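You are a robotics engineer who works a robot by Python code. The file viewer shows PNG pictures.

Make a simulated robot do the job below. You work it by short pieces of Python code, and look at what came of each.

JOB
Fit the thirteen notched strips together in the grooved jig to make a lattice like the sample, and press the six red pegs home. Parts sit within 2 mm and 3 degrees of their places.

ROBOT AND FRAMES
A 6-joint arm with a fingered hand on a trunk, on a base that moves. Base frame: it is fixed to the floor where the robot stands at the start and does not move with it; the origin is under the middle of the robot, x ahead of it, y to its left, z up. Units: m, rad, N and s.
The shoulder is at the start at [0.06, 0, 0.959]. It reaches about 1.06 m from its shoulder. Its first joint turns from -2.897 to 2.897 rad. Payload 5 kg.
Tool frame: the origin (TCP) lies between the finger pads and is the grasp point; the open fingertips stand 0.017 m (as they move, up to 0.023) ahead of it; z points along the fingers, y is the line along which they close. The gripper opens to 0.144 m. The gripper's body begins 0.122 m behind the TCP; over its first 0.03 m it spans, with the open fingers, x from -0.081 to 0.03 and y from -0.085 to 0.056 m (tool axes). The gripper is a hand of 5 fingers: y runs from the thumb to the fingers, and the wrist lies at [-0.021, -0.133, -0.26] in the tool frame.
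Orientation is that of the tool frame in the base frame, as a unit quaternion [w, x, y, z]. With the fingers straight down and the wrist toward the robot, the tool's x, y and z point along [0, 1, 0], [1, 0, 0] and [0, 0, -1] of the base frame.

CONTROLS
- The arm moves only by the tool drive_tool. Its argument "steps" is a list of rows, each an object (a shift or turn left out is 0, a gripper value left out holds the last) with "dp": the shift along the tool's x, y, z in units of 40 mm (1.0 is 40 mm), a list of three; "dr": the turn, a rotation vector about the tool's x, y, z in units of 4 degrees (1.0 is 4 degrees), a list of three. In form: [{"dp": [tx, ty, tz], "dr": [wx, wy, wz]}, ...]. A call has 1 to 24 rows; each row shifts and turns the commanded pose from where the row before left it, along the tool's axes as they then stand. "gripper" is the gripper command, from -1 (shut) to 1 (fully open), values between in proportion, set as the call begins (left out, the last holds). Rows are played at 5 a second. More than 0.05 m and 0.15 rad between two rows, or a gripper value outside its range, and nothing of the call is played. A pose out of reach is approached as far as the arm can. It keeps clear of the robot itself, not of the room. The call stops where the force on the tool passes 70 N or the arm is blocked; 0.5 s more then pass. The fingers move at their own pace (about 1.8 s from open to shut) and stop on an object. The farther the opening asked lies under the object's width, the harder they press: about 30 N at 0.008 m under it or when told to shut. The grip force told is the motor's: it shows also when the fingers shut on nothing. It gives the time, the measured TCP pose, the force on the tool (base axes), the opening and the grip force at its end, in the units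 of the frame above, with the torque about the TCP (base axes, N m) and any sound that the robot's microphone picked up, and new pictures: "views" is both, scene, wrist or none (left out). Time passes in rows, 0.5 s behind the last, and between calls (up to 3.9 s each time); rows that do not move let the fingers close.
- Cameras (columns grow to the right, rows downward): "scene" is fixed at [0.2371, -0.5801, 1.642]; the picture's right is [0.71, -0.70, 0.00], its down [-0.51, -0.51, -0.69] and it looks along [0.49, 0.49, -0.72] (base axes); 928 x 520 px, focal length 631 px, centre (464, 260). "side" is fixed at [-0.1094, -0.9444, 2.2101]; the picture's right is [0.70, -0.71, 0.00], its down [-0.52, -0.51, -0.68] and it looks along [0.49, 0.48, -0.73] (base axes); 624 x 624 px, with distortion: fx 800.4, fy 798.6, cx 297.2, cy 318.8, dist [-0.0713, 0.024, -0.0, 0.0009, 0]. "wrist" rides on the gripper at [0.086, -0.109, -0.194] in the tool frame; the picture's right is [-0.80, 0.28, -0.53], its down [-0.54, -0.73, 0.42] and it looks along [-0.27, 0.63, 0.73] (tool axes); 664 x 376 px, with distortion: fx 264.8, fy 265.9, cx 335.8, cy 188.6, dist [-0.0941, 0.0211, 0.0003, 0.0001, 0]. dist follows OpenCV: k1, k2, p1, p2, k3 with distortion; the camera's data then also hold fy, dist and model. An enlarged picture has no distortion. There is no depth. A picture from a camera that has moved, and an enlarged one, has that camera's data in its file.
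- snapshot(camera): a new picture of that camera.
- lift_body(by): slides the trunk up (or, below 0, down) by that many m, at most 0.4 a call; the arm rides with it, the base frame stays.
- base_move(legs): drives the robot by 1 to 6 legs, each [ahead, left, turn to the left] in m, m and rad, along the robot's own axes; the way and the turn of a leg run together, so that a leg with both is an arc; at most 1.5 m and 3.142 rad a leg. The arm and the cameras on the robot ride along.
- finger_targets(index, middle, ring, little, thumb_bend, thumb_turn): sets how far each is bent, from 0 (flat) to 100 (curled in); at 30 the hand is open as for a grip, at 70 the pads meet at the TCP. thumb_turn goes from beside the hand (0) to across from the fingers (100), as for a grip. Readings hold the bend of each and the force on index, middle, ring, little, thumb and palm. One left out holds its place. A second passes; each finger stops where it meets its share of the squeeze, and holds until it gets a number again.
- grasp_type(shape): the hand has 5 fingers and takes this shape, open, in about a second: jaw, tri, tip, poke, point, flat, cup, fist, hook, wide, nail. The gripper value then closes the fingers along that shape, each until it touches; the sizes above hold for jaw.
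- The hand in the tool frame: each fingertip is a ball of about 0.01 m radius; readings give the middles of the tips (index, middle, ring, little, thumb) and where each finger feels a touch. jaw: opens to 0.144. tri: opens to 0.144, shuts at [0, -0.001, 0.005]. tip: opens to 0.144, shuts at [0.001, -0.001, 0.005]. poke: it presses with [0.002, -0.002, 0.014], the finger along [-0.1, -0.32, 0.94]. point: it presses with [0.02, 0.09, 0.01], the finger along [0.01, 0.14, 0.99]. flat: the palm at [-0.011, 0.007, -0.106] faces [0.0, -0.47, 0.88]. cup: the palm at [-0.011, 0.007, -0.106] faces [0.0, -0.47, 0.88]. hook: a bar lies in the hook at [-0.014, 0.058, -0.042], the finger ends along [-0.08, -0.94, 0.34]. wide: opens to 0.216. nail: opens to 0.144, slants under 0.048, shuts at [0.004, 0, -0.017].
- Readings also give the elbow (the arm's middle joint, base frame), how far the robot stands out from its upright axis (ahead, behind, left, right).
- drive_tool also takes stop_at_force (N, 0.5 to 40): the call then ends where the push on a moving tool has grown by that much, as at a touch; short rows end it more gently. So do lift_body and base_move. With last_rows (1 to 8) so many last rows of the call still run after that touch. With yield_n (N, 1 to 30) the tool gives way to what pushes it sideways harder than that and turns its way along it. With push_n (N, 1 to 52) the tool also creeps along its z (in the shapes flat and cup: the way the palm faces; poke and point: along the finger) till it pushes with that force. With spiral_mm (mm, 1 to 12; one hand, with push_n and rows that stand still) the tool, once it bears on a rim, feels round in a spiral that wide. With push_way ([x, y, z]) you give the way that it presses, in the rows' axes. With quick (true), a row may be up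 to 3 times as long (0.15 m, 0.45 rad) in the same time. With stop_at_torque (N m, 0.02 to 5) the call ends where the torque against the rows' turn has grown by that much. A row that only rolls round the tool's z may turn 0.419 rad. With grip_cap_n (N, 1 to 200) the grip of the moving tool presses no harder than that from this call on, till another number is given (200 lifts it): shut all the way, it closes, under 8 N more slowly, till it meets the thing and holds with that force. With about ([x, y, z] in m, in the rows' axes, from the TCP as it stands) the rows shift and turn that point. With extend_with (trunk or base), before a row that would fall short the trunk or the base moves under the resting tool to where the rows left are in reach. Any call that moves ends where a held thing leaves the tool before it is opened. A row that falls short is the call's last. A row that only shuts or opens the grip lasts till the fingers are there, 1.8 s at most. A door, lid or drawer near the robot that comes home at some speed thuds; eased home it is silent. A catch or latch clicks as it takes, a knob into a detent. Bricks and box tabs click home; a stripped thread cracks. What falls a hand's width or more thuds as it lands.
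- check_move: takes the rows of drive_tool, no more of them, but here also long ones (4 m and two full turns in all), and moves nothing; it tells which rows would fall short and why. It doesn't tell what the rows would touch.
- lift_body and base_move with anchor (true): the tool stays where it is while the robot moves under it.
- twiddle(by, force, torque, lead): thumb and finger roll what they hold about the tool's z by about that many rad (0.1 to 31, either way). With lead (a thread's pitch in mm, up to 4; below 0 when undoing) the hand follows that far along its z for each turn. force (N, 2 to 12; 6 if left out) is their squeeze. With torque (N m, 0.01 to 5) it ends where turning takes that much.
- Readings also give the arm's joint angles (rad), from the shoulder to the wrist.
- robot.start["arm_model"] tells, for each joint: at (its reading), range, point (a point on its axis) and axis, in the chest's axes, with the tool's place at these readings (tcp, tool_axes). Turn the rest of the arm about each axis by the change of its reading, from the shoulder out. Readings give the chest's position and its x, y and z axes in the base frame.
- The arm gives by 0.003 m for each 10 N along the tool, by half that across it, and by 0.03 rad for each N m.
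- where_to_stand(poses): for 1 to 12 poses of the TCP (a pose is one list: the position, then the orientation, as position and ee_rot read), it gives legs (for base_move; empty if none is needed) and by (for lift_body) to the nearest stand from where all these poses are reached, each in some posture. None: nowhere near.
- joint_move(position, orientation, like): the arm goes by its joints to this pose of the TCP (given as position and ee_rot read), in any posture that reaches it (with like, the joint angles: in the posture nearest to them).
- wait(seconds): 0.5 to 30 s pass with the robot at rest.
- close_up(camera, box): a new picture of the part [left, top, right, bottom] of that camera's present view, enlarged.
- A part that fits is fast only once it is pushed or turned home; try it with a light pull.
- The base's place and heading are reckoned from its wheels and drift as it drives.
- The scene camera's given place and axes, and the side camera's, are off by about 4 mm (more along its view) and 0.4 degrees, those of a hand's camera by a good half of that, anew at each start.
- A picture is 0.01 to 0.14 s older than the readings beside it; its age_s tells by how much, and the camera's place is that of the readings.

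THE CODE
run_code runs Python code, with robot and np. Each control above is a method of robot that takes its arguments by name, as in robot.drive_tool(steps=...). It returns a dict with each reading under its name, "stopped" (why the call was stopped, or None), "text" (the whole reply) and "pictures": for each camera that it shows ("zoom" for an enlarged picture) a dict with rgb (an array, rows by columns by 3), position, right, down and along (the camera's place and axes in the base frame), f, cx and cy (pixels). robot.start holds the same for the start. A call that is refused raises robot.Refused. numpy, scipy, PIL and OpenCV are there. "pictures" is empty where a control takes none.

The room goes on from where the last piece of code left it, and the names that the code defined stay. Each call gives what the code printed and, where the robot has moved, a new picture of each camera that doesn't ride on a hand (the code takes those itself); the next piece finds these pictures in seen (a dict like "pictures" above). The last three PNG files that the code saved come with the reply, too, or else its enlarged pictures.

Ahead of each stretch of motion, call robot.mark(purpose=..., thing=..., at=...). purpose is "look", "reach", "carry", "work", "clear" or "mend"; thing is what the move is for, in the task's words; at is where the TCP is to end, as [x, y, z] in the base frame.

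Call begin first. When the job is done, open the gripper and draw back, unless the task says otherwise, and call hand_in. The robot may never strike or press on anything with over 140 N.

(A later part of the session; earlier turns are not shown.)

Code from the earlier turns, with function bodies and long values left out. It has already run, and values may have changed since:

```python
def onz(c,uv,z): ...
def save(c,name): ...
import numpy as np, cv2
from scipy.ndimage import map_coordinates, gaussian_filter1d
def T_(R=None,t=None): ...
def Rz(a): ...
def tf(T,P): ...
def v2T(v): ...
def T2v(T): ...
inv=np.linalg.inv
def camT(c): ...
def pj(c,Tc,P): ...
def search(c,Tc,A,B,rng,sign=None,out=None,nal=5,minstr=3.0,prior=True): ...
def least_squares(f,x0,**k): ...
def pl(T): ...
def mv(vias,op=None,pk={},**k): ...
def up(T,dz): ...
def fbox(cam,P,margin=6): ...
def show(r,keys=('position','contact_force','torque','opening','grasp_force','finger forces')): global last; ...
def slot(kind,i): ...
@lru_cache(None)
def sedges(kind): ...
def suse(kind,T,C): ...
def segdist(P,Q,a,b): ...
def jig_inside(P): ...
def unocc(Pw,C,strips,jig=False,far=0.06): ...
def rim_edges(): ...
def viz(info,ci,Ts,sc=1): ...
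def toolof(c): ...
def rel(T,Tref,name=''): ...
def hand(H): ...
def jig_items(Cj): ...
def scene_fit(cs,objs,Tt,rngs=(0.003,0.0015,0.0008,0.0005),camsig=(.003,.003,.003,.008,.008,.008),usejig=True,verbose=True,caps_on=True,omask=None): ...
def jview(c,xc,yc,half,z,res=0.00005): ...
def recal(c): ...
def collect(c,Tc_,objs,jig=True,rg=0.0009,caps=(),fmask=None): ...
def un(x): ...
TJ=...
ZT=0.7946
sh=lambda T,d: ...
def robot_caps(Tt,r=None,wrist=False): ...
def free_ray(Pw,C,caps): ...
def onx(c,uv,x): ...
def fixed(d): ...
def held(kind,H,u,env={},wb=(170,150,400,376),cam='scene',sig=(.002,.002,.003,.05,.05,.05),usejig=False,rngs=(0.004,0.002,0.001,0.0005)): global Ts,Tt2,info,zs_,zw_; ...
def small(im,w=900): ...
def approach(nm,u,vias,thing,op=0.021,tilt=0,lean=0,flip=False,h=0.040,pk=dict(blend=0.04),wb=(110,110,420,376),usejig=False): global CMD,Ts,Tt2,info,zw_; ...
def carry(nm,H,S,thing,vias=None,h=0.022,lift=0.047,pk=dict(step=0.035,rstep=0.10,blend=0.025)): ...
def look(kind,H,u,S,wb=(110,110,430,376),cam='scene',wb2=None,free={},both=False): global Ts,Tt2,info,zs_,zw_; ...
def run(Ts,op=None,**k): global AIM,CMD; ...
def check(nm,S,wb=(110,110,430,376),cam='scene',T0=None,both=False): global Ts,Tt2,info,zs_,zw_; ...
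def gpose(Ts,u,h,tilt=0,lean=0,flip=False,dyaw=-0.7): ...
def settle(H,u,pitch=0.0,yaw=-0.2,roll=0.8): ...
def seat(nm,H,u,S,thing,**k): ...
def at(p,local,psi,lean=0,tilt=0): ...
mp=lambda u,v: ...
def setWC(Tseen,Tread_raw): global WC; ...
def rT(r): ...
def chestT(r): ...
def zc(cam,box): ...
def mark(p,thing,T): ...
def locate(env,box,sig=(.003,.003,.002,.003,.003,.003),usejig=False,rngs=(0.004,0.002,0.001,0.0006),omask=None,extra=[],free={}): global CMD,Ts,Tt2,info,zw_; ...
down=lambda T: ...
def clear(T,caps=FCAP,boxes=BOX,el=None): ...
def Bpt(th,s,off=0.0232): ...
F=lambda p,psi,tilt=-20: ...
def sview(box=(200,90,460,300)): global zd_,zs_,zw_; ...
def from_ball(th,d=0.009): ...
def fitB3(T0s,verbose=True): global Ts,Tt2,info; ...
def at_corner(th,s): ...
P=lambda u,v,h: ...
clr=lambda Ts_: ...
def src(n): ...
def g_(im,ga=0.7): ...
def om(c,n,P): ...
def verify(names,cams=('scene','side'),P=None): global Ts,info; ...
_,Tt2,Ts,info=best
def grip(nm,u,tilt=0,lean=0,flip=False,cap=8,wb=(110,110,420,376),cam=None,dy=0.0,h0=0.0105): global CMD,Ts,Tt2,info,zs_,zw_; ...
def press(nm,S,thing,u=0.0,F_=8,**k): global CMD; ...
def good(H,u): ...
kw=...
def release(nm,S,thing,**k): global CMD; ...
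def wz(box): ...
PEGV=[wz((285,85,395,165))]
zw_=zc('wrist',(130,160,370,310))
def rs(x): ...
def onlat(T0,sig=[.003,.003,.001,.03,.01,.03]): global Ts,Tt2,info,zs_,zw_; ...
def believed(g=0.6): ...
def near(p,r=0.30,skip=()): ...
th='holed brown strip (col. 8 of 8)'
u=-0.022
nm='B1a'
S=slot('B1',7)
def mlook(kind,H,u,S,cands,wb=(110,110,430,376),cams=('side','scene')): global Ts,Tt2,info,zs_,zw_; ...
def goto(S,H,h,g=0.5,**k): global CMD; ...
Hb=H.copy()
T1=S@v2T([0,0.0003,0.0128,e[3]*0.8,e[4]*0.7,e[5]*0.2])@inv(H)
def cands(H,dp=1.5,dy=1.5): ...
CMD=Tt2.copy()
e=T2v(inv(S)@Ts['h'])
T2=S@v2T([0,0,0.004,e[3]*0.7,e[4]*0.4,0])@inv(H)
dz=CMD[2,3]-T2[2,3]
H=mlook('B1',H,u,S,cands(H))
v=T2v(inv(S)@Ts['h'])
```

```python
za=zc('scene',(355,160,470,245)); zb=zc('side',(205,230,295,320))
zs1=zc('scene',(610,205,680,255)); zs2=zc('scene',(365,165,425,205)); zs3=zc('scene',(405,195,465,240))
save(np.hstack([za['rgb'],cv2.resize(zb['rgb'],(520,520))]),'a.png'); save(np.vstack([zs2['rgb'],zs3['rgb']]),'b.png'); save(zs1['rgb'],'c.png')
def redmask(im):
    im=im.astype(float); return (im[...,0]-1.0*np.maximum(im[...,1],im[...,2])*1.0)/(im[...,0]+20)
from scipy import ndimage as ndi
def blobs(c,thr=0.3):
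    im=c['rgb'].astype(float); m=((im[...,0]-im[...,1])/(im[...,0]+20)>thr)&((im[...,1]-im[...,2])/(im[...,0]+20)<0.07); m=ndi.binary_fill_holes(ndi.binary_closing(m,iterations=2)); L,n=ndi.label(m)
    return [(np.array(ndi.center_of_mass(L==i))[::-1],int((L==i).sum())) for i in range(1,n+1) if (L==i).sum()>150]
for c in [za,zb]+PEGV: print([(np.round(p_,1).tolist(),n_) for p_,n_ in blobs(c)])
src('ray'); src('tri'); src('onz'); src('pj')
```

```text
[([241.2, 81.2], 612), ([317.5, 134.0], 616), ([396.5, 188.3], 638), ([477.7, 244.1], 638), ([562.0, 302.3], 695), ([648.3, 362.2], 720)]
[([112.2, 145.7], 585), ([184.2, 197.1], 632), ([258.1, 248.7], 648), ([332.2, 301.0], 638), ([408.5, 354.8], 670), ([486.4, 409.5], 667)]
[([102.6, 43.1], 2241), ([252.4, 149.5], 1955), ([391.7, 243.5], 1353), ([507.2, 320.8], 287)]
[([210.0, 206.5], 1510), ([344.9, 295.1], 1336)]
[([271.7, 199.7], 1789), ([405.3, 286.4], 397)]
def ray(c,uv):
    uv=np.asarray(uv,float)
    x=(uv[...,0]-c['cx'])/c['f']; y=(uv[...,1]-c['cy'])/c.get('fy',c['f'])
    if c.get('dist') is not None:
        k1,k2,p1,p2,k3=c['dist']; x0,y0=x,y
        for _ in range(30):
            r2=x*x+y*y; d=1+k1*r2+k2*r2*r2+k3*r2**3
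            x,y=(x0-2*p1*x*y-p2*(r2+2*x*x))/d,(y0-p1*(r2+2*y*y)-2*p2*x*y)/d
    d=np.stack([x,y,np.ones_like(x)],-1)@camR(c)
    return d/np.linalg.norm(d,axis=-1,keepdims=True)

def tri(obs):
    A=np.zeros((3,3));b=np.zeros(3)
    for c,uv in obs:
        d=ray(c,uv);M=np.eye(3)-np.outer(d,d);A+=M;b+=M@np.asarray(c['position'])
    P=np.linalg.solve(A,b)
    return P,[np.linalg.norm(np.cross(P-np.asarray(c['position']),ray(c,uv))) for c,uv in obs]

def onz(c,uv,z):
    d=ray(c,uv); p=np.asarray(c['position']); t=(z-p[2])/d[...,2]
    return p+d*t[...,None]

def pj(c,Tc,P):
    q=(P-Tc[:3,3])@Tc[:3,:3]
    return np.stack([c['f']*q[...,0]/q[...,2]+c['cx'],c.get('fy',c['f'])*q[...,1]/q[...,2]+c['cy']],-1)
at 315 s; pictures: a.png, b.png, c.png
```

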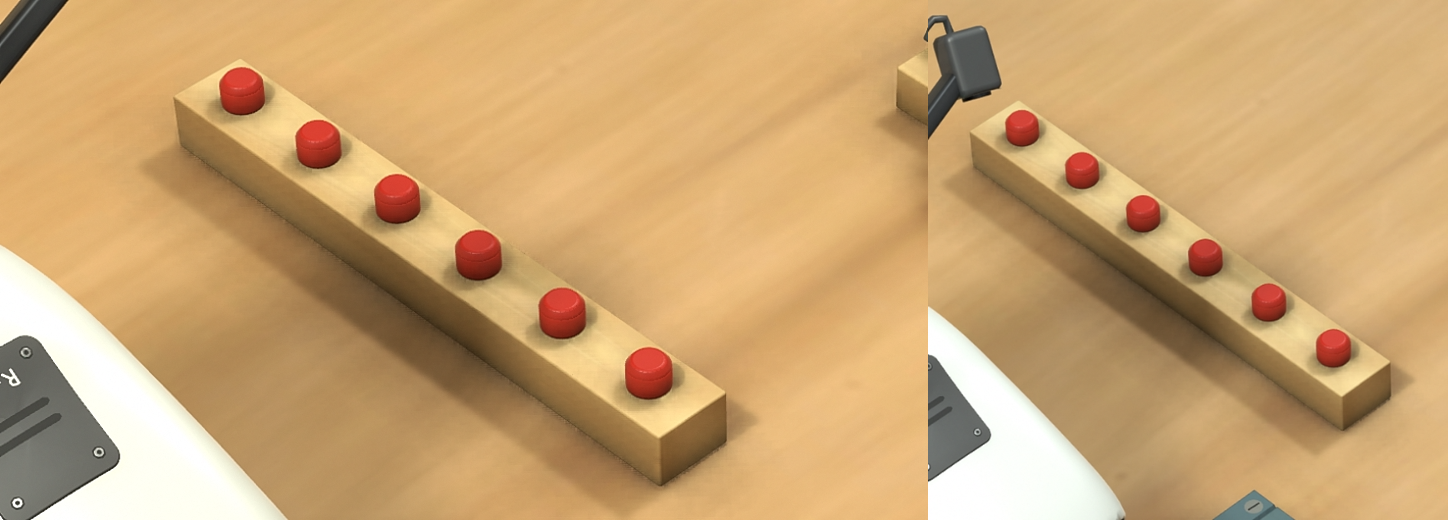

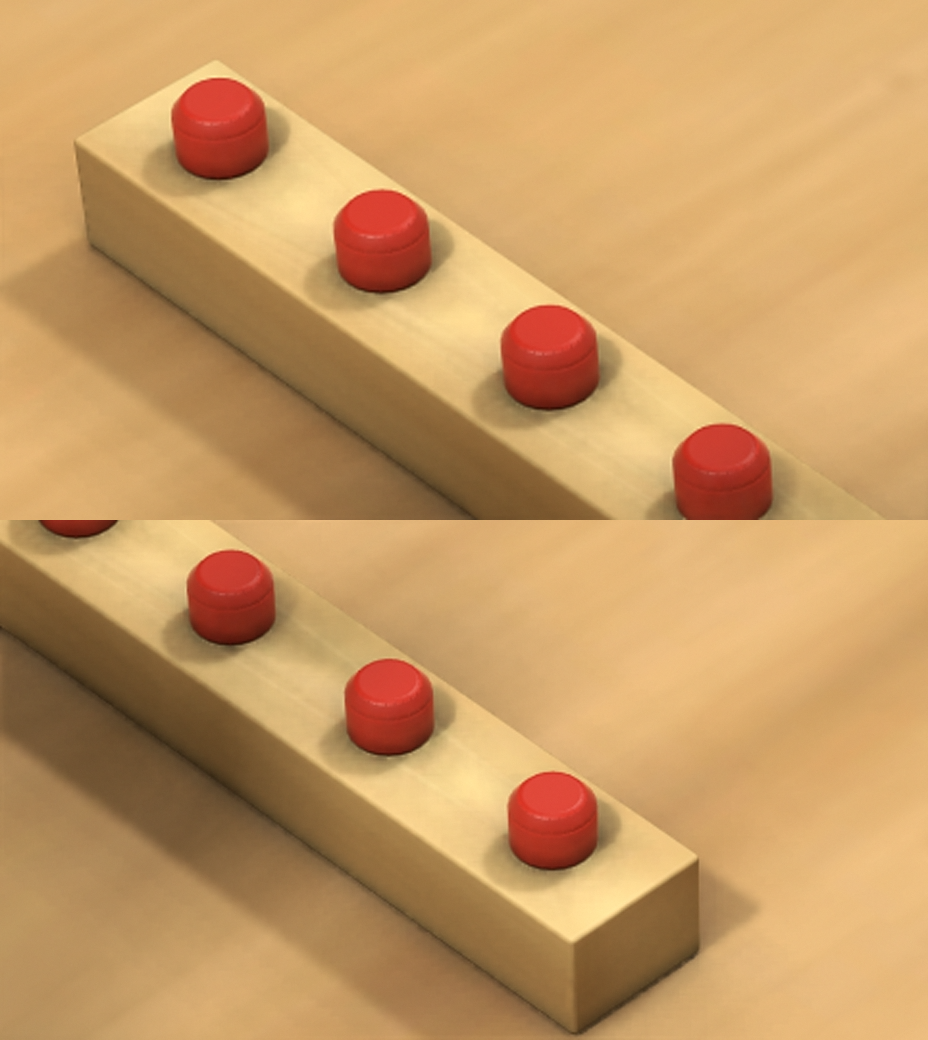

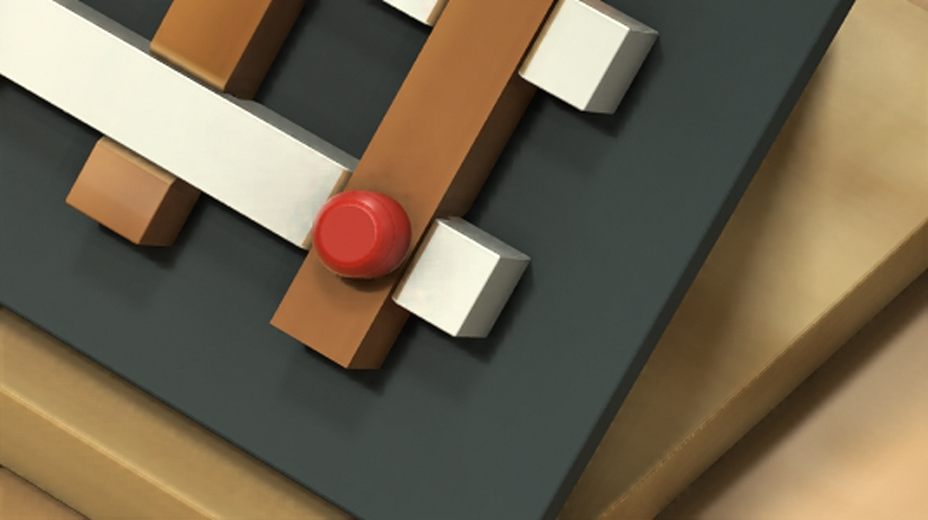

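```python
from scipy.spatial import ConvexHull
# block corners
def hb(c,bot,top):
    p=onz(c,np.array(bot,float),ZT); hs=np.linspace(0.005,0.04,351); e=[np.linalg.norm(pj(c,camT(c),p+[0,0,h])-top) for h in hs]; return p,hs[np.argmin(e)],min(e)
print(hb(zs2,(90,244),(76,141))); print(hb(zs3,(576,1034-520),(576,942-520))); print(hb(zs3,(698,953-520),(698,859-520)))
print(hb(PEGV[1],(62,263),(99,226))); print(hb(PEGV[2],(110,264),(153,217)))
def red(c):
    if 'red' not in c:
        im=cv2.GaussianBlur(c['rgb'].astype(np.float32),(0,0),0.8); c['red']=(im[...,0]-im[...,1])/(im[...,0]+25)
    return c['red']
TH=np.linspace(0,2*np.pi,48,endpoint=False)
def prof_pts(prof): return np.vstack([np.c_[r_*np.cos(TH),r_*np.sin(TH),np.full(48,z_)] for r_,z_ in prof])
def sil(c,Tc,T,prof,n=44):
    P=prof_pts(prof); uv=pj(c,Tc,tf(T,P)); an=np.linspace(0,2*np.pi,n,endpoint=False); N=np.c_[np.cos(an),np.sin(an)]
    hv=ConvexHull(uv).vertices; A=hv; B=np.roll(hv,-1); L=np.linalg.norm(uv[B]-uv[A],axis=1); s=(np.arange(n)+0.5)/n*L.sum(); cum=np.r_[0,np.cumsum(L)]; i=np.searchsorted(cum,s)-1; t=(s-cum[i])/L[i]
    d=(uv[B]-uv[A])[i]/L[i,None]; return A[i],B[i],t,np.c_[d[:,1],-d[:,0]]
def rededge(c,uv,nn,rg):
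    s=np.arange(-rg,rg+0.01,0.25); Q=uv[:,None]+nn[:,None]*s[None,:,None]; v=map_coordinates(red(c),[Q[...,1],Q[...,0]],order=1,mode='nearest')
    g=-gaussian_filter1d(v,3,axis=1,order=1); j=g[:,1:-1].argmax(1)+1; ii=np.arange(len(uv))
    k=8; lo=v[ii,np.minimum(j+k,len(s)-1)]; hi=v[ii,np.maximum(j-k,0)]
    ok=(hi>0.42)&(hi-lo>0.12)&(j>1)&(j<len(s)-2)&(uv[:,0]>2)&(uv[:,1]>2)&(uv[:,0]<c['rgb'].shape[1]-3)&(uv[:,1]<c['rgb'].shape[0]-3)
    return uv+nn*s[j][:,None],ok,lo
def fit_pegs(cs,model,x0,sig,rngs=(0.003,0.0015,0.0007),lomin=None,camfree=0.0):
    """model(x)->list of (T,prof)"""
    x=np.array(x0,float); sig=np.array(sig,float)
    for rg in rngs:
        obs=[]
        for ci,c in enumerate(cs):
            Tc=camT(c)
            for k,(T,prof) in enumerate(model(x)):
                dep=(T[:3,3]-Tc[:3,3])@Tc[:3,2]; uv0=pj(c,Tc,T[:3,3])
                if dep<0.03 or not(-20<uv0[0]<c['rgb'].shape[1]+20 and -20<uv0[1]<c['rgb'].shape[0]+20): continue
                A,B,t,nn=sil(c,Tc,T,prof); uv=pj(c,Tc,tf(T,prof_pts(prof))); p=uv[A]*(1-t[:,None])+uv[B]*t[:,None]; sc=c['f']/dep
                q,ok,lo=rededge(c,p,nn,max(3,rg*sc))
                if lomin is not None: ok&=lo>lomin
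                if ok.sum()>4: obs.append((ci,k,A[ok],B[ok],t[ok],nn[ok],q[ok],sc))
        s0=max(rg/4,0.00015)
        def res(x,raw=False):
            M=model(x); r=[]
            for ci,k,A,B,t,nn,q,sc in obs:
                T,prof=M[k]; P=prof_pts(prof); p=pj(cs[ci],camT(cs[ci]),tf(T,P[A]*(1-t[:,None])+P[B]*t[:,None])); e=((p-q)*nn).sum(1)/sc
                r.append(e if raw else np.sign(e)*np.sqrt(np.log1p((e/s0)**2)))
            return r if raw else np.concatenate(r+[(x-x0)/sig])
        x=least_squares(res,x,x_scale=sig,max_nfev=30).x
    e=res(x,True); return x,dict(obs=obs,e=e,cs=cs,M=model(x))
def pviz(inf,ci,scale=1):
    c=inf['cs'][ci]; im=cv2.resize(c['rgb'],None,fx=scale,fy=scale,interpolation=cv2.INTER_CUBIC).copy()
    for T,prof in inf['M']:
        if (T[:3,3]-camT(c)[:3,3])@camT(c)[:3,2]<0.03: continue
        uv=(pj(c,camT(c),tf(T,prof_pts(prof)))+0.5)*scale-0.5; cv2.polylines(im,[np.round(uv[ConvexHull(uv).vertices]*16).astype(np.int32)],True,(0,255,255),1,cv2.LINE_AA,4)
    for o,e in zip(inf['obs'],inf['e']):
        if o[0]==ci:
            for q,ee in zip(o[6],e): cv2.circle(im,tuple(int(v) for v in np.round((q+0.5)*scale-0.5)),1,(0,255,0) if abs(ee)<0.00025 else (0,0,255),-1)
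    return im
for c,idx in((za,range(6)),): print(np.round([onz(c,b_[0],ZT+0.028) for b_ in blobs(c)],4))
```

```text
(array([0.8329, 0.3023, 0.7946]), np.float64(0.0212), np.float64(0.6237718357351788))
(array([0.8337, 0.0634, 0.7946]), np.float64(0.0211), np.float64(2.701903878980736))
(array([0.8618, 0.0631, 0.7946]), np.float64(0.0216), np.float64(1.1888110192298467))
(array([0.8343, 0.303 , 0.7946]), np.float64(0.019700000000000002), np.float64(3.8812206868632972))
(array([0.8338, 0.3024, 0.7946]), np.float64(0.020300000000000002), np.float64(0.3585180491601417))
[[0.8495 0.2856 0.8226]
 [0.8496 0.2456 0.8226]
 [0.8498 0.2056 0.8226]
 [0.8499 0.1657 0.8226]
 [0.85   0.1254 0.8226]
 [0.85   0.0854 0.8226]]
at 315 s; pictures: none, as the robot has not moved
```

```python
def mod(x):
    prof=[(x[12]-0.0005,0),(x[12],0.0006),(x[12],x[13]),(x[14],x[15])]
    return [(T_(None,[x[2*i],x[2*i+1],x[16]]),prof) for i in range(6)]
x0=np.r_[np.array([[0.8477,0.083+0.04*i] for i in range(6)]).ravel(),0.007,0.007,0.0052,0.0105,ZT+0.021]
csP=[zs2,zs3,zb]+PEGV
x,inf=fit_pegs(csP,mod,x0,[.003]*12+[.001,.002,.001,.002,.002])
print(np.round(x[:12].reshape(6,2),4)); print('R,h1,r2,h2,z',np.round(x[12:16]*1e3,2),(x[16]-ZT)*1e3)
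print([(o[0],o[1],int((np.abs(e)<0.00025).sum()),len(e),round(float(np.median(e))*1e3,2)) for o,e in zip(inf['obs'],inf['e'])])
save(np.vstack([np.hstack([pviz(inf,3),pviz(inf,5)]),cv2.resize(pviz(inf,1),(1328,744))]),'a.png')
PEG=x[:12].reshape(6,2).copy(); PR=x[12:16].copy(); ZB=x[16]
```

```text
[[0.8479 0.0832]
 [0.8478 0.1232]
 [0.8478 0.1631]
 [0.8477 0.2031]
 [0.8476 0.2431]
 [0.8475 0.2832]]
R,h1,r2,h2,z [ 7.33  7.98  5.72 10.45] 21.525852474054364
[(0, 2, 33, 33, -0.02), (0, 3, 44, 44, -0.02), (0, 4, 44, 44, -0.03), (0, 5, 44, 44, -0.02), (1, 0, 44, 44, -0.05), (1, 1, 44, 44, -0.03), (1, 2, 44, 44, -0.03), (1, 3, 12, 12, 0.01), (2, 0, 44, 44, 0.0), (2, 1, 44, 44, -0.0), (2, 2, 44, 44, 0.0), (2, 3, 44, 44, 0.0), (2, 4, 44, 44, 0.01), (2, 5, 44, 44, 0.07), (3, 1, 15, 15, 0.14), (3, 2, 40, 40, 0.02), (3, 3, 38, 38, -0.0), (3, 4, 38, 38, -0.02), (4, 4, 27, 28, -0.07), (4, 5, 31, 31, -0.05), (5, 4, 9, 9, 0.01), (5, 5, 30, 30, -0.01)]
at 315 s; pictures: a.png
```

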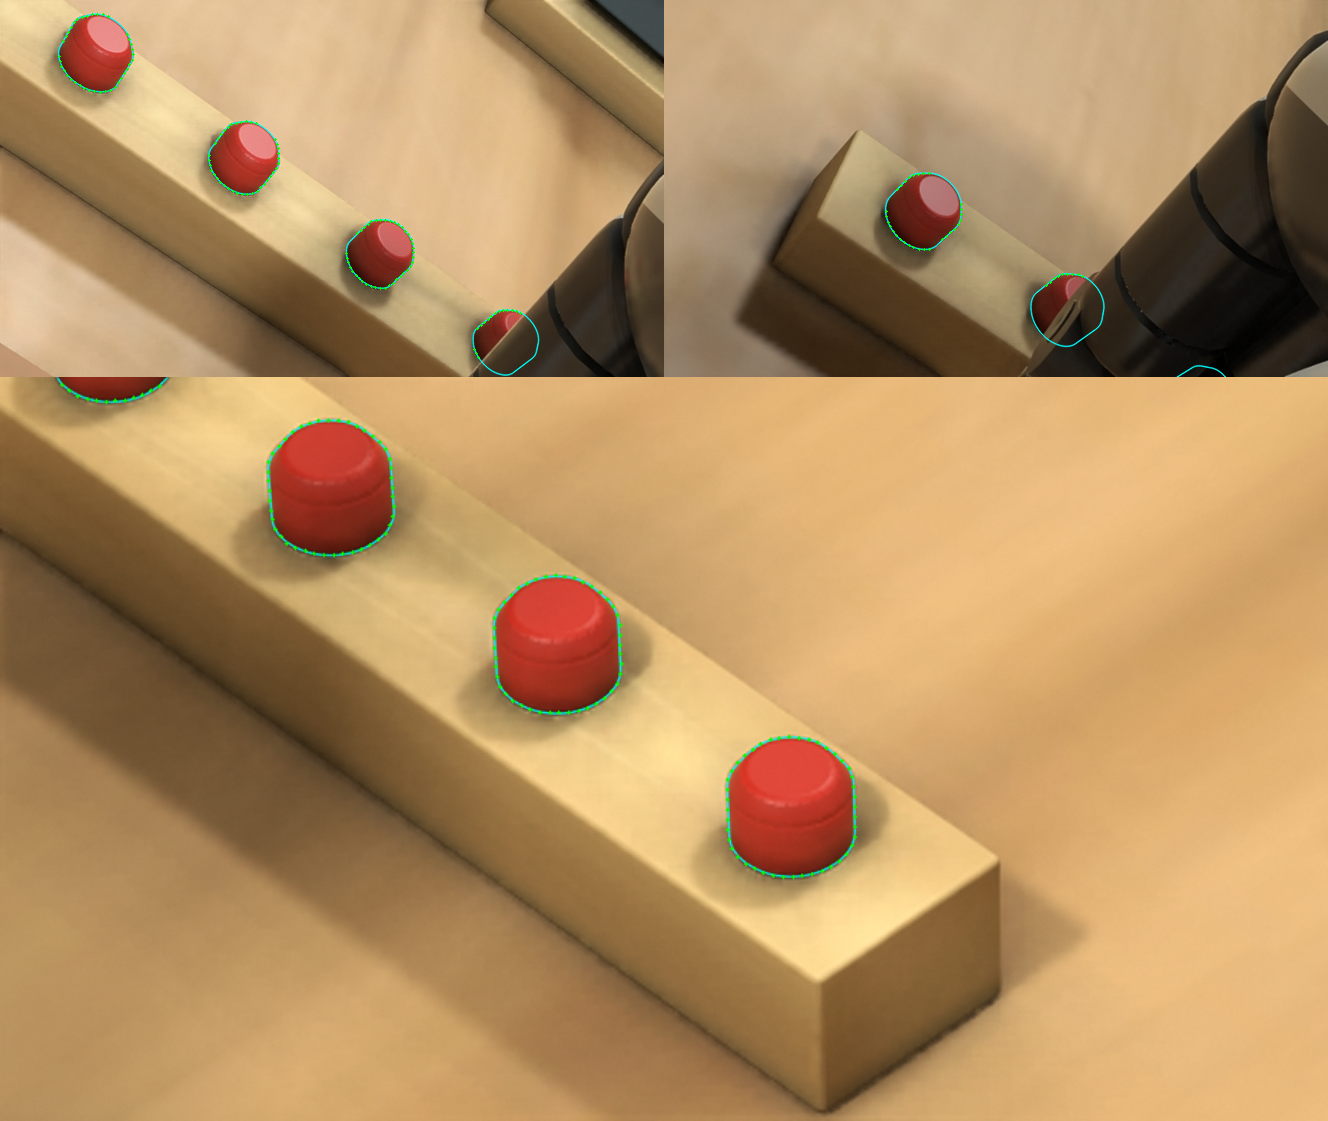

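```python
PROF=[(PR[0]-0.0005,0),(PR[0],0.0006),(PR[0],PR[1]),(PR[2],PR[3])]
PG={i:T_(None,[*PEG[i],ZB]) for i in range(6)}
TB=T_(Rz(np.radians(0.11)),[0.8477,0.1831,ZT]); BH=np.array([0.014,0.120,0.0213])
def seg(a,b,L=0.008):
    a=np.array(a,float); b=np.array(b,float); n=max(1,int(np.linalg.norm(b-a)/L)); t=(np.arange(n)+0.15)/n; return a+(b-a)*t[:,None],a+(b-a)*(t+0.7/n)[:,None]
hx,hy,hz_=BH; E=[((-hx,-hy,hz_),(-hx,hy,hz_)),((hx,-hy,hz_),(hx,hy,hz_)),((-hx,hy,hz_),(hx,hy,hz_)),((-hx,-hy,hz_),(hx,-hy,hz_)),((-hx,-hy,0),(-hx,hy,0))]
BA,BB=[tf(TB,np.vstack([seg(*e_)[k] for e_ in E])) for k in (0,1)]
def pegcam(box,sig=(.002,.002,.002,.003,.003,.003),rngs=(0.004,0.002,0.001,0.0005),skip=()):
    """tool pose from the pegs that stand in the block and from the block's edges"""
    global zw_,Tt2
    c=zw_=zc('wrist',box); Tt=toolof(c); T0=camT(c); x=np.zeros(6); sig=np.array(sig); P=prof_pts(PROF); H_,W_=c['rgb'].shape[:2]
    for rg in rngs:
        D=Tt@v2T(x)@inv(Tt); Tc=D@T0; C=Tc[:3,3]; caps=robot_caps(D@Tt,wrist=True); obs=[]
        for k,T in PG.items():
            if k in skip: continue
            dep=(T[:3,3]-C)@Tc[:3,2]; A,B,t,nn=sil(c,Tc,T,PROF); Pw=tf(T,P[A]*(1-t[:,None])+P[B]*t[:,None]); sc=c['f']/dep
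            q,ok,lo=rededge(c,pj(c,Tc,Pw),nn,max(3,rg*sc)); ok&=free_ray(Pw,C,caps)
            if ok.sum()>4: obs.append((k,Pw[ok],nn[ok],q[ok],sc,0.6))
        M=(BA+BB)/2; uv=pj(c,Tc,M); v=(uv[:,0]>5)&(uv[:,0]<W_-5)&(uv[:,1]>5)&(uv[:,1]<H_-5)&free_ray(M,C,caps)
        for T in PG.values(): v&=segdist(M,np.broadcast_to(C,M.shape),T[:3,3],T[:3,3]+[0,0,0.008])>0.0105
        if v.any():
            sc=c['f']/np.median((M[v]-C)@Tc[:3,2]); q,nn,stg,ok=search(c,Tc,BA[v],BB[v],max(1.5,rg*sc),None,None,minstr=1.0); obs.append(('blk',M[v][ok],nn[ok],q[ok],sc,0.6))
        s0=max(rg/4,0.00015)
        def res(x,raw=False):
            Tc=Tt@v2T(x)@inv(Tt)@T0; r=[((pj(c,Tc,Pw)-q)*nn).sum(1)/sc for k,Pw,nn,q,sc,w in obs]
            return r if raw else np.concatenate([np.sign(e)*np.sqrt(np.log1p((e/s0)**2))*o[5] for e,o in zip(r,obs)]+[x/sig])
        x=least_squares(res,x,x_scale=sig,max_nfev=25).x
    Tt2=Tt@v2T(x); e=res(x,True); im=c['rgb'].copy(); im=cv2.resize(im,None,fx=1.5,fy=1.5,interpolation=cv2.INTER_CUBIC)
    for o,ee in zip(obs,e):
        for q,e1 in zip(o[3],ee): cv2.circle(im,tuple(int(v) for v in np.round((q+0.5)*1.5-0.5)),1,(0,255,0) if abs(e1)<0.00025 else (0,0,255),-1)
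    save(im,'a.png'); print('tool corr mm',np.round(x[:3]*1e3,1),'deg',np.round(np.degrees(x[3:]),2),[(o[0],int((np.abs(ee)<0.00025).sum()),len(ee)) for o,ee in zip(obs,e)]); return Tt2
PP=np.array([0.0006,-0.0006,0.0048]); PTILT=-1.5
ppose=lambda k,h: at(PG[k][:3,3]+[0,0,h],PP,0,0,PTILT)
k=0; th='red peg 1'; CMD=Tt2.copy()
mark('reach',th,ppose(k,0.0095))
va=ppose(k,0.055); va[:3,3]+=[-0.025,-0.005,0]
r=mv([up(CMD,0.04),va,ppose(k,0.030)],op=None,pk=dict(blend=0.03))
pegcam((130,110,380,310)); CMD=Tt2.copy(); print('pinch in peg frame',np.round(tf(inv(PG[k])@Tt2,PP)*1e3,1))
SL={'W1b':('W1',4),'W2b':('W2',3),'W3':('W3',2),'W2a':('W2',1),'W1a':('W1',0),'B2a':('B2',6),'B2b':('B2',1),'B1a':('B1',7),'B1b':('B1',0),'B3a':('B3',2),'B3b':('B3',5),'B4a':('B4',3),'B4b':('B4',4)}
z_=zc('scene',(305,245,600,495)); save(z_['rgb'],'b.png')
```

```text
position=[0.8484, 0.0846, 0.8494]; contact_force=[-0.7, -0.3, -0.5]; torque=[0.0, 0.01, 0.01]; opening=0.0246; grasp_force=0.1; finger forces=[0.0, 0.0, 0.0, 0.0, 0.1, 0.1]
   aim-meas mm [ 2.5 -0.7 -1.5] deg [-0.2  -0.32 -0.12] tips [0.0003, 0.0225, 0.0059] [0.0002, -0.0241, 0.0038]
tool corr mm [1.1 0.1 0.9] deg [0.07 0.1  0.01] [(0, 15, 25), (1, 34, 44), (2, 38, 44), (3, 43, 44), (4, 40, 44), (5, 44, 44), ('blk', 2, 31)]
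pinch in peg frame [ 1.4 -1.2 27.9]
at 319 s; pictures: scene, side, a.png, b.png
```

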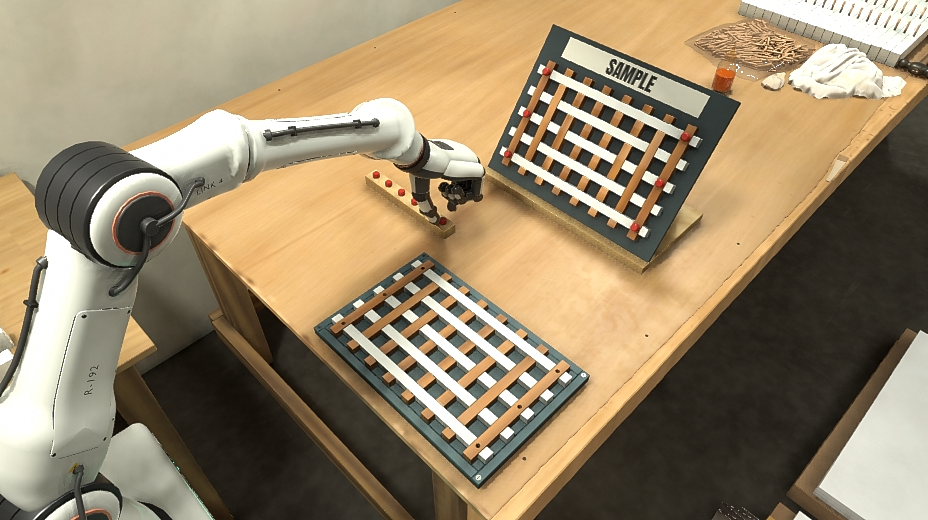

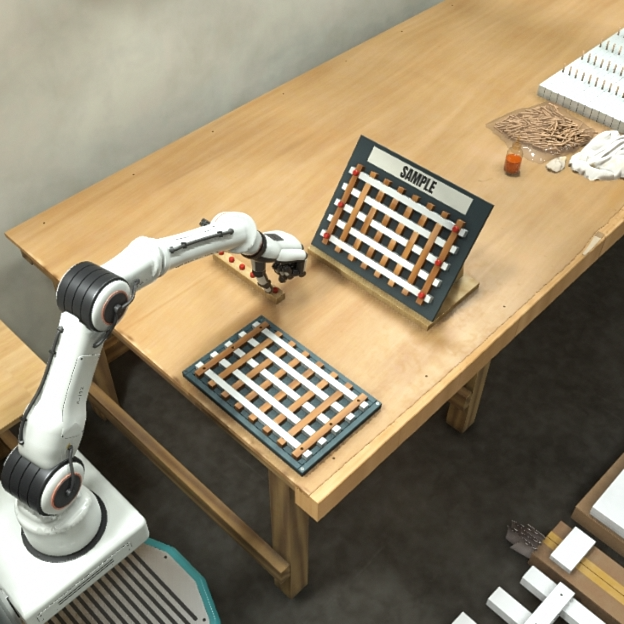

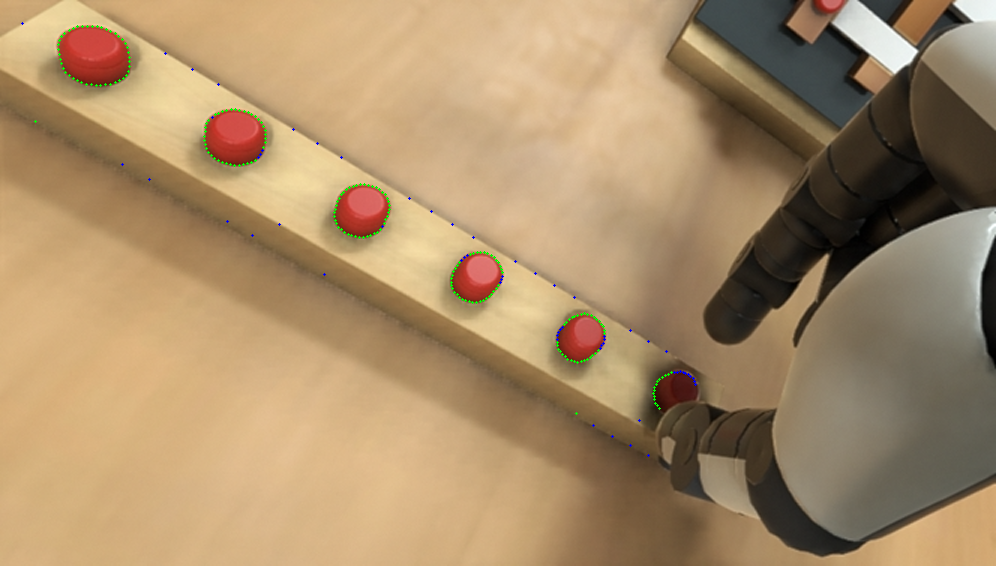

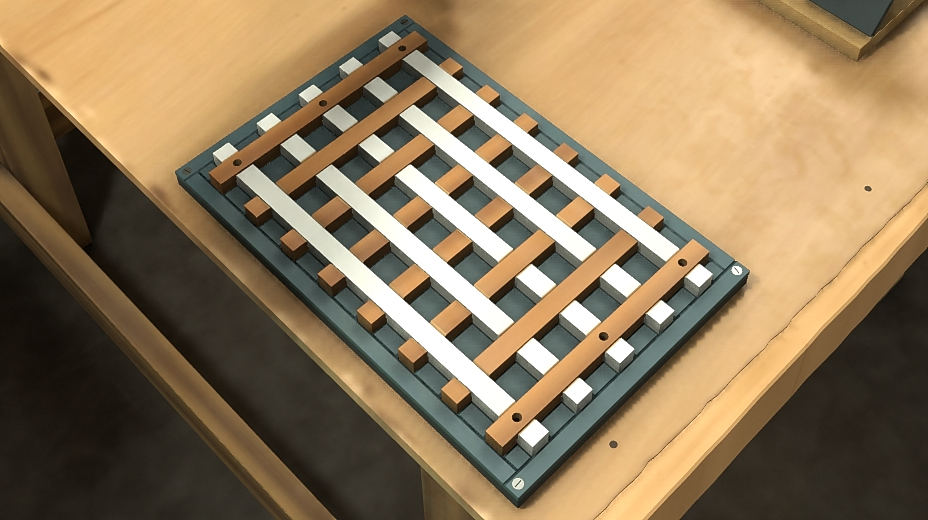

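```python
ZH=TJ[2,3]+0.016
def hole_obs(c,Tc,p,R=0.00375,rg=0.0015,n=28):
    an=np.linspace(0,2*np.pi,n,endpoint=False); U=np.c_[np.cos(an),np.sin(an),0*an]; Pw=p+U*R; uv=pj(c,Tc,Pw); tg=np.roll(uv,-1,0)-np.roll(uv,1,0); nn=np.c_[tg[:,1],-tg[:,0]]; nn/=np.linalg.norm(nn,axis=1,keepdims=True); nn*=np.sign(((uv-uv.mean(0))*nn).sum(1))[:,None]
    sc=c['f']/((p-Tc[:3,3])@Tc[:3,2]); s=np.arange(-max(2.5,rg*sc),max(2.5,rg*sc)+0.01,0.25); Q=uv[:,None]+nn[:,None]*s[None,:,None]
    g0=cv2.GaussianBlur(c['rgb'].astype(np.float32)[...,0],(0,0),0.7); v=map_coordinates(g0,[Q[...,1],Q[...,0]],order=1,mode='nearest'); g=gaussian_filter1d(v,3,axis=1,order=1)*4; j=g[:,1:-1].argmax(1)+1; ii=np.arange(n)
    return U,nn,uv+nn*s[j][:,None],(g[ii,j]>2.0)&(j>1)&(j<len(s)-2),sc
def fit_hole(cs,p0,R0=0.00375,sigR=0.0005):
    x=np.zeros(3)
    for rg in (0.002,0.001,0.0006):
        ob=[(c,)+hole_obs(c,camT(c),p0+[x[0],x[1],0],R0+x[2],rg) for c in cs]
        def res(x,raw=False):
            e=np.concatenate([((pj(c,camT(c),p0+[x[0],x[1],0]+U[ok]*(R0+x[2]))-q[ok])*nn[ok]).sum(1)/sc for c,U,nn,q,ok,sc in ob])
            return e if raw else np.r_[np.sign(e)*np.sqrt(np.log1p((e/max(rg/4,0.00012))**2)),x/[0.002,0.002,sigR]]
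        x=least_squares(res,x,x_scale=1e-3).x
    e=res(x,True); return p0+[x[0],x[1],0],R0+x[2],(int((np.abs(e)<0.00025).sum()),len(e))
HOLE={}; ims=[]
for col in (7,0):
    for row in (0,2,4):
        p0=tf(TJ,[(row-2)*0.044,(col-3.5)*0.044,0.016]); out=[]
        for cm in('scene','side'):
            c=zc(cm,fbox(cm,np.array([p0+[dx,dy,0] for dx in(-.015,.015) for dy in(-.015,.015)]),3)); p,R_,n_=fit_hole([c],p0); out.append(p); print(col,row,cm,np.round((p-p0)*1e3,2),round(R_*2e3,2),n_)
            if cm=='scene': ims.append(cv2.resize(c['rgb'][:,204:724],(400,400)))
        HOLE[col,row]=np.mean(out,0)
save(np.vstack([np.hstack(ims[:3]),np.hstack(ims[3:])]),'b.png')
Tv,inf,cs_=verify(['B1a','B1b','W1a','W1b','W3'])
for n in ['B1a','B1b','W1a','W1b','W3']: rel(Tv[n],slot(*SL[n]),n+' vs slot')
save(np.vstack([np.hstack(ims[:3]),np.hstack(ims[3:])]),'c.png')
```

```text
7 0 scene [-0.2   0.17  0.  ] 7.12 (28, 28)
7 0 side [-0.16  0.24  0.  ] 7.05 (28, 28)
7 2 scene [-0.17 -0.11  0.  ] 7.11 (28, 28)
7 2 side [-0.11 -0.04  0.  ] 7.08 (28, 28)
7 4 scene [-0.13 -0.39  0.  ] 7.09 (28, 28)
7 4 side [-0.07 -0.3   0.  ] 7.05 (28, 28)
0 0 scene [-0.25  0.03  0.  ] 7.1 (28, 28)
0 0 side [-0.2   0.12  0.  ] 7.08 (28, 28)
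0 2 scene [-0.2  -0.13  0.  ] 7.11 (28, 28)
0 2 side [-0.15 -0.06  0.  ] 7.07 (28, 28)
0 4 scene [-0.15 -0.31  0.  ] 7.1 (28, 28)
0 4 side [-0.1  -0.24  0.  ] 7.08 (28, 28)
tool corr mm [0. 0. 0.] deg [0. 0. 0.] sc:B1a 36/57 sc:B1b 45/61 sc:W1a 91/96 sc:W1b 93/95 sc:W3 86/95 si:B1a 37/55 si:B1b 43/60 si:W1a 91/97 si:W1b 93/95 si:W3 86/95
B1a along -0.33 across -0.04 up 0.98 mm; roll 1.23 pitch(+u down) -0.10 yaw -0.03 deg
B1b along -0.26 across 0.10 up 0.52 mm; roll 0.82 pitch(+u down) -0.17 yaw 0.02 deg
W1a along 0.05 across 0.92 up 0.81 mm; roll -1.17 pitch(+u down) 0.03 yaw -0.04 deg
W1b along -0.16 across 0.31 up 0.96 mm; roll -1.09 pitch(+u down) 0.02 yaw 0.03 deg
W3 along -0.08 across 0.34 up 0.47 mm; roll -1.56 pitch(+u down) -0.02 yaw -0.02 deg
B1a vs slot along -0.54 across -0.03 up 0.98 mm; roll 1.23 pitch(+u down) -0.10 yaw -0.25 deg
B1b vs slot along -0.35 across 0.18 up 0.52 mm; roll 0.82 pitch(+u down) -0.17 yaw -0.16 deg
W1a vs slot along -0.13 across 0.44 up 0.81 mm; roll -1.17 pitch(+u down) 0.02 yaw -0.01 deg
W1b vs slot along -0.50 across 0.54 up 0.96 mm; roll -1.09 pitch(+u down) 0.02 yaw 0.01 deg
W3 vs slot along -0.12 across 0.23 up 0.47 mm; roll -1.56 pitch(+u down) -0.02 yaw 0.01 deg
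at 319 s; pictures: b.png, c.png
```

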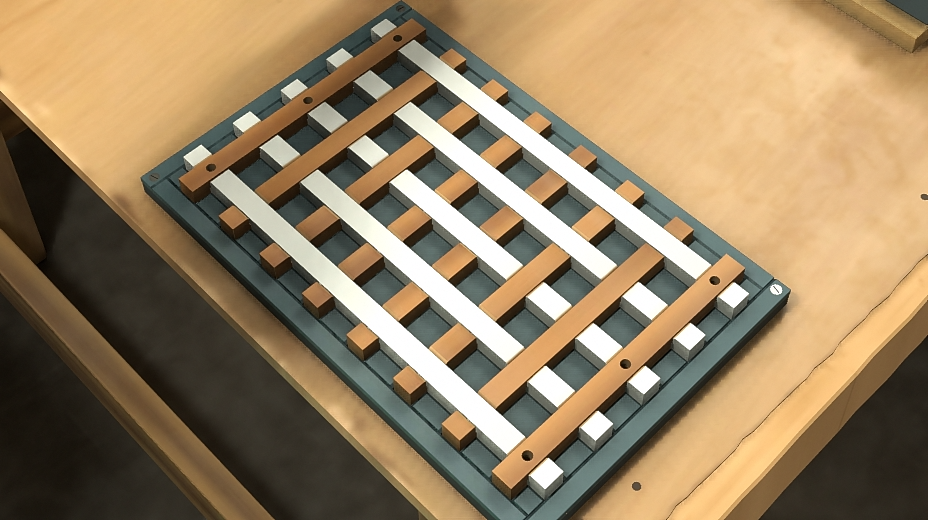

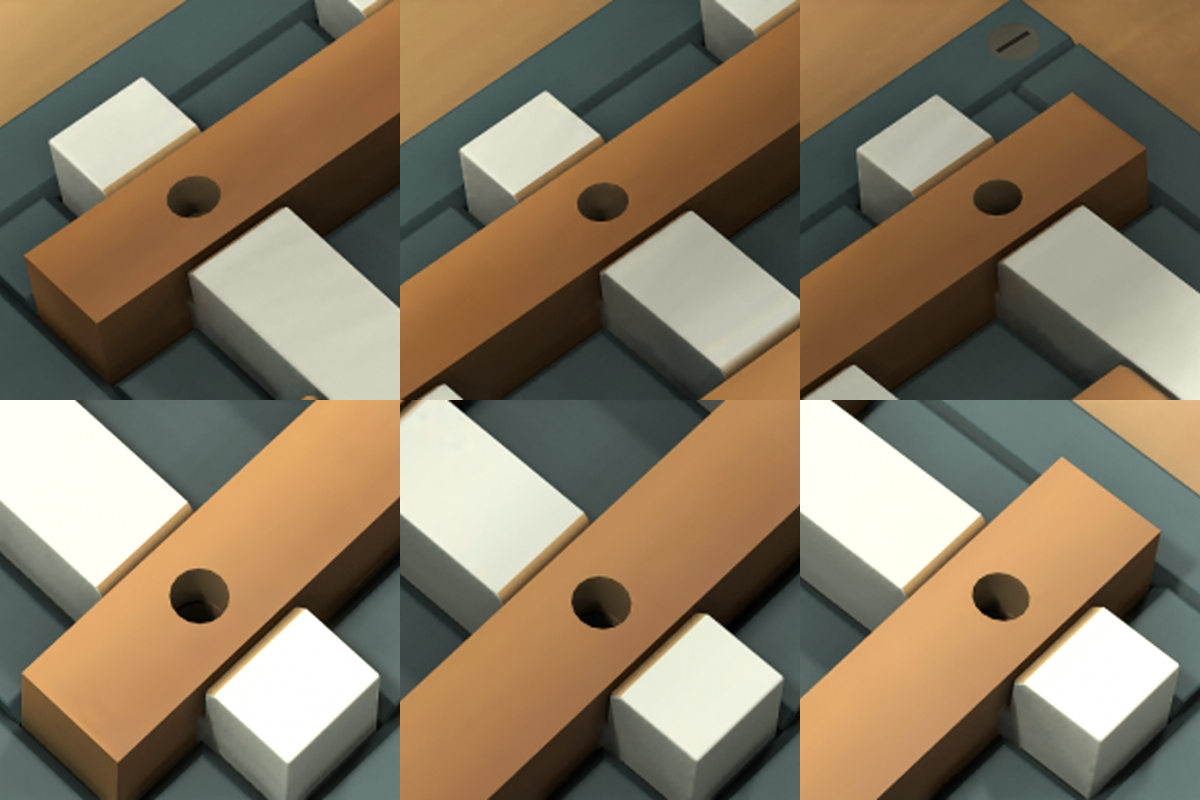

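```python
Tg=ppose(k,0.0095); dz=CMD[2,3]-Tg[2,3]
r=run([up(Tg,dz*f) for f in (0.8,0.55,0.3,0.1,0)],stop_at_force=3)
pegcam((130,110,380,310),skip=(k,)); CMD=Tt2.copy(); p=tf(inv(PG[k])@Tt2,PP); print('pinch in peg frame',np.round(p*1e3,1))
z_=zc('scene',(415,190,475,245)); save(z_['rgb'],'b.png')
```

```text
position=[0.8464, 0.0869, 0.831]; contact_force=[0.4, 0.9, 0.4]; torque=[0.0, 0.03, -0.03]; opening=0.0246; grasp_force=0.0; finger forces=[0.1, 0.0, 0.0, 0.0, 0.0, 0.0]
   aim-meas mm [0.2 1.3 0.6] deg [ 0.12  0.33 -0.28] tips [0.0003, 0.0225, 0.0059] [0.0002, -0.0241, 0.0038]
tool corr mm [0.3 0.3 0.9] deg [0.15 0.05 0.04] [(1, 39, 44), (2, 39, 40), (3, 42, 44), (4, 42, 44), (5, 25, 25), ('blk', 1, 40)]
pinch in peg frame [ 0.3 -0.1 10.2]
at 321 s; pictures: scene, side, a.png, b.png
```

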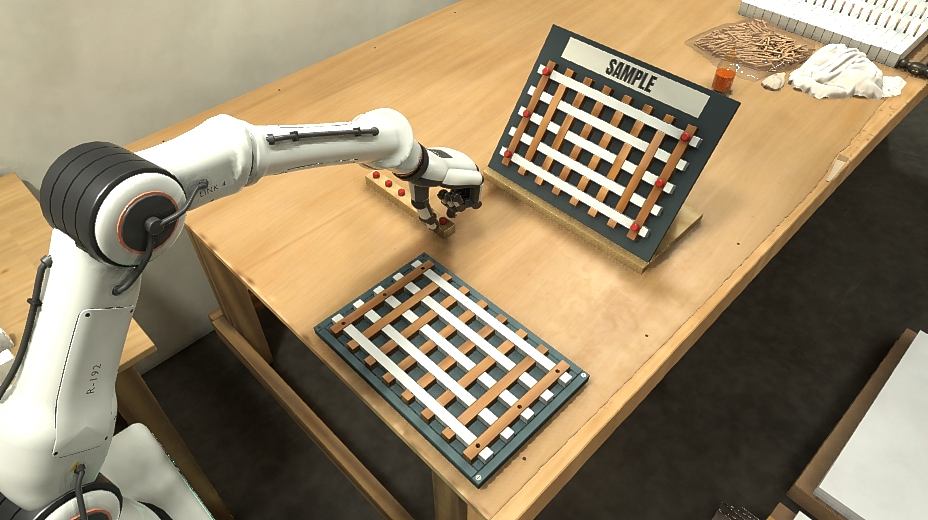

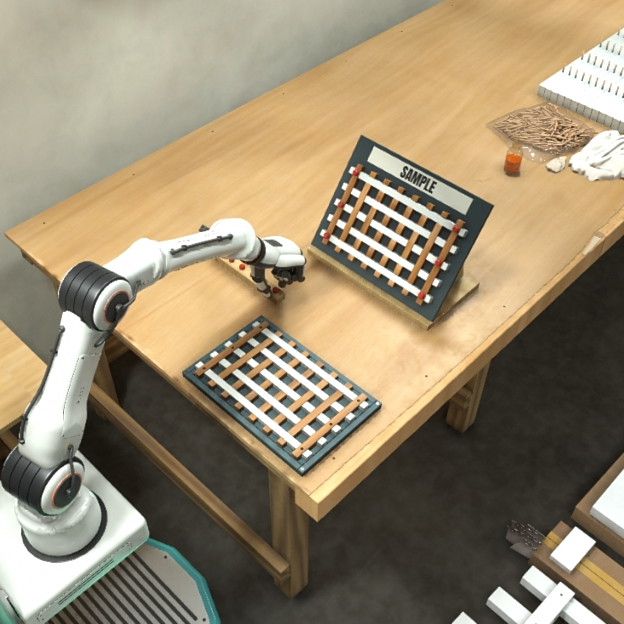

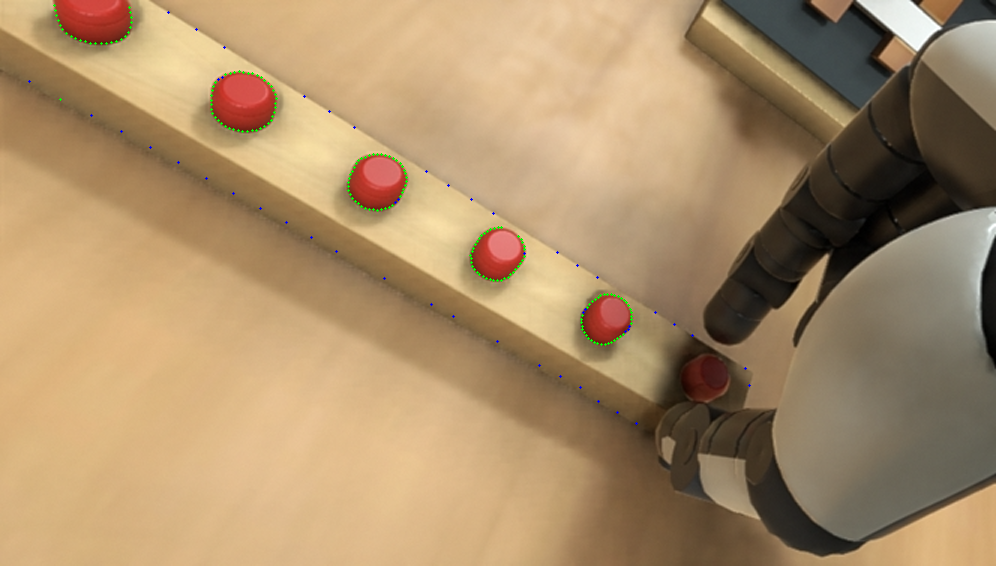

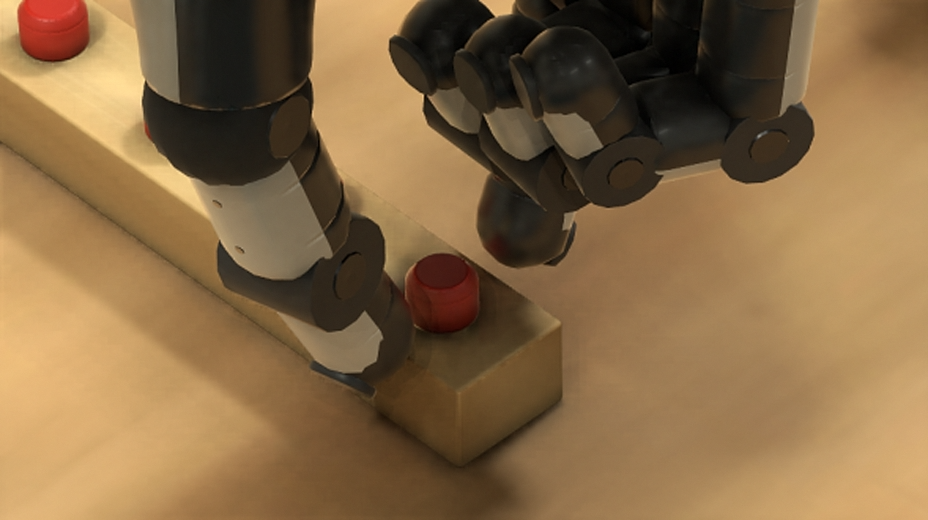

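```python
Tg=ppose(k,0.009); Tg[:3,:3]=CMD[:3,:3]; Tg[:3,3]=PG[k][:3,3]+[0,0,0.009]-CMD[:3,:3]@PP
r=run([Tg])
r=run([CMD]*3,op=0.0,grip_cap_n=8)
pegcam((130,110,380,310),skip=(k,)); CMD=Tt2.copy(); p=tf(inv(PG[k])@Tt2,PP); print('pinch in peg frame',np.round(p*1e3,1))
Ti=inv(PG[k])@Tt2
print('balls',np.round(tf(Ti,np.array(last['fingertips'])[[0,4]])*1e3,1),'touch',[np.round(tf(Ti,t_)*1e3,1) for t_ in last['touch'] if t_])
z_=zc('scene',(415,190,475,245)); zw2_=wz((280,215,350,275)); save(np.hstack([z_['rgb'][:,150:750],cv2.resize(g_(zw2_['rgb']),(918,520))]),'b.png')
```

```text
position=[0.8465, 0.0875, 0.8292]; contact_force=[-0.1, 0.2, 0.5]; torque=[-0.01, -0.01, 0.04]; opening=0.0246; grasp_force=0.0; finger forces=[0.1, 0.1, 0.0, 0.1, 0.1, 0.0]
   aim-meas mm [-0.4  1.2 -0.7] deg [ 0.25  0.09 -0.13] tips [0.0003, 0.0225, 0.0059] [0.0002, -0.0241, 0.0038]
position=[0.8464, 0.0887, 0.832]; contact_force=[-1.1, 0.0, 3.3]; torque=[-0.01, -0.03, 0.02]; opening=0.0121; grasp_force=8.1; finger forces=[9.0, 0.1, 0.1, 0.1, 6.5, 0.0]
    mean force : [0.08, 0.13, 1.92]
    touch : [[-0.0003, 0.0091, 0.0084], None, None, None, [-0.0006, -0.0086, 0.0062]]
   aim-meas mm [-1.2  0.   2.8] deg [ 0.   -0.    0.16] tips [0.0023, 0.0132, 0.0051] [-0.0006, -0.0175, 0.0039]
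tool corr mm [ 0.4 -0.1 -0.2] deg [0.14 0.05 0.12] [(1, 34, 42), (2, 36, 40), (3, 41, 44), (4, 40, 44), (5, 26, 26), ('blk', 4, 35)]
pinch in peg frame [ 0.1  0.6 10.4]
balls [[ 13.9   2.2  10.5]
 [-16.9  -0.5  10.9]] touch [array([ 9.9, -0.3,  7.1]), array([-7.9, -0.6,  8.8])]
at 323 s; pictures: scene, side, a.png, b.png
```

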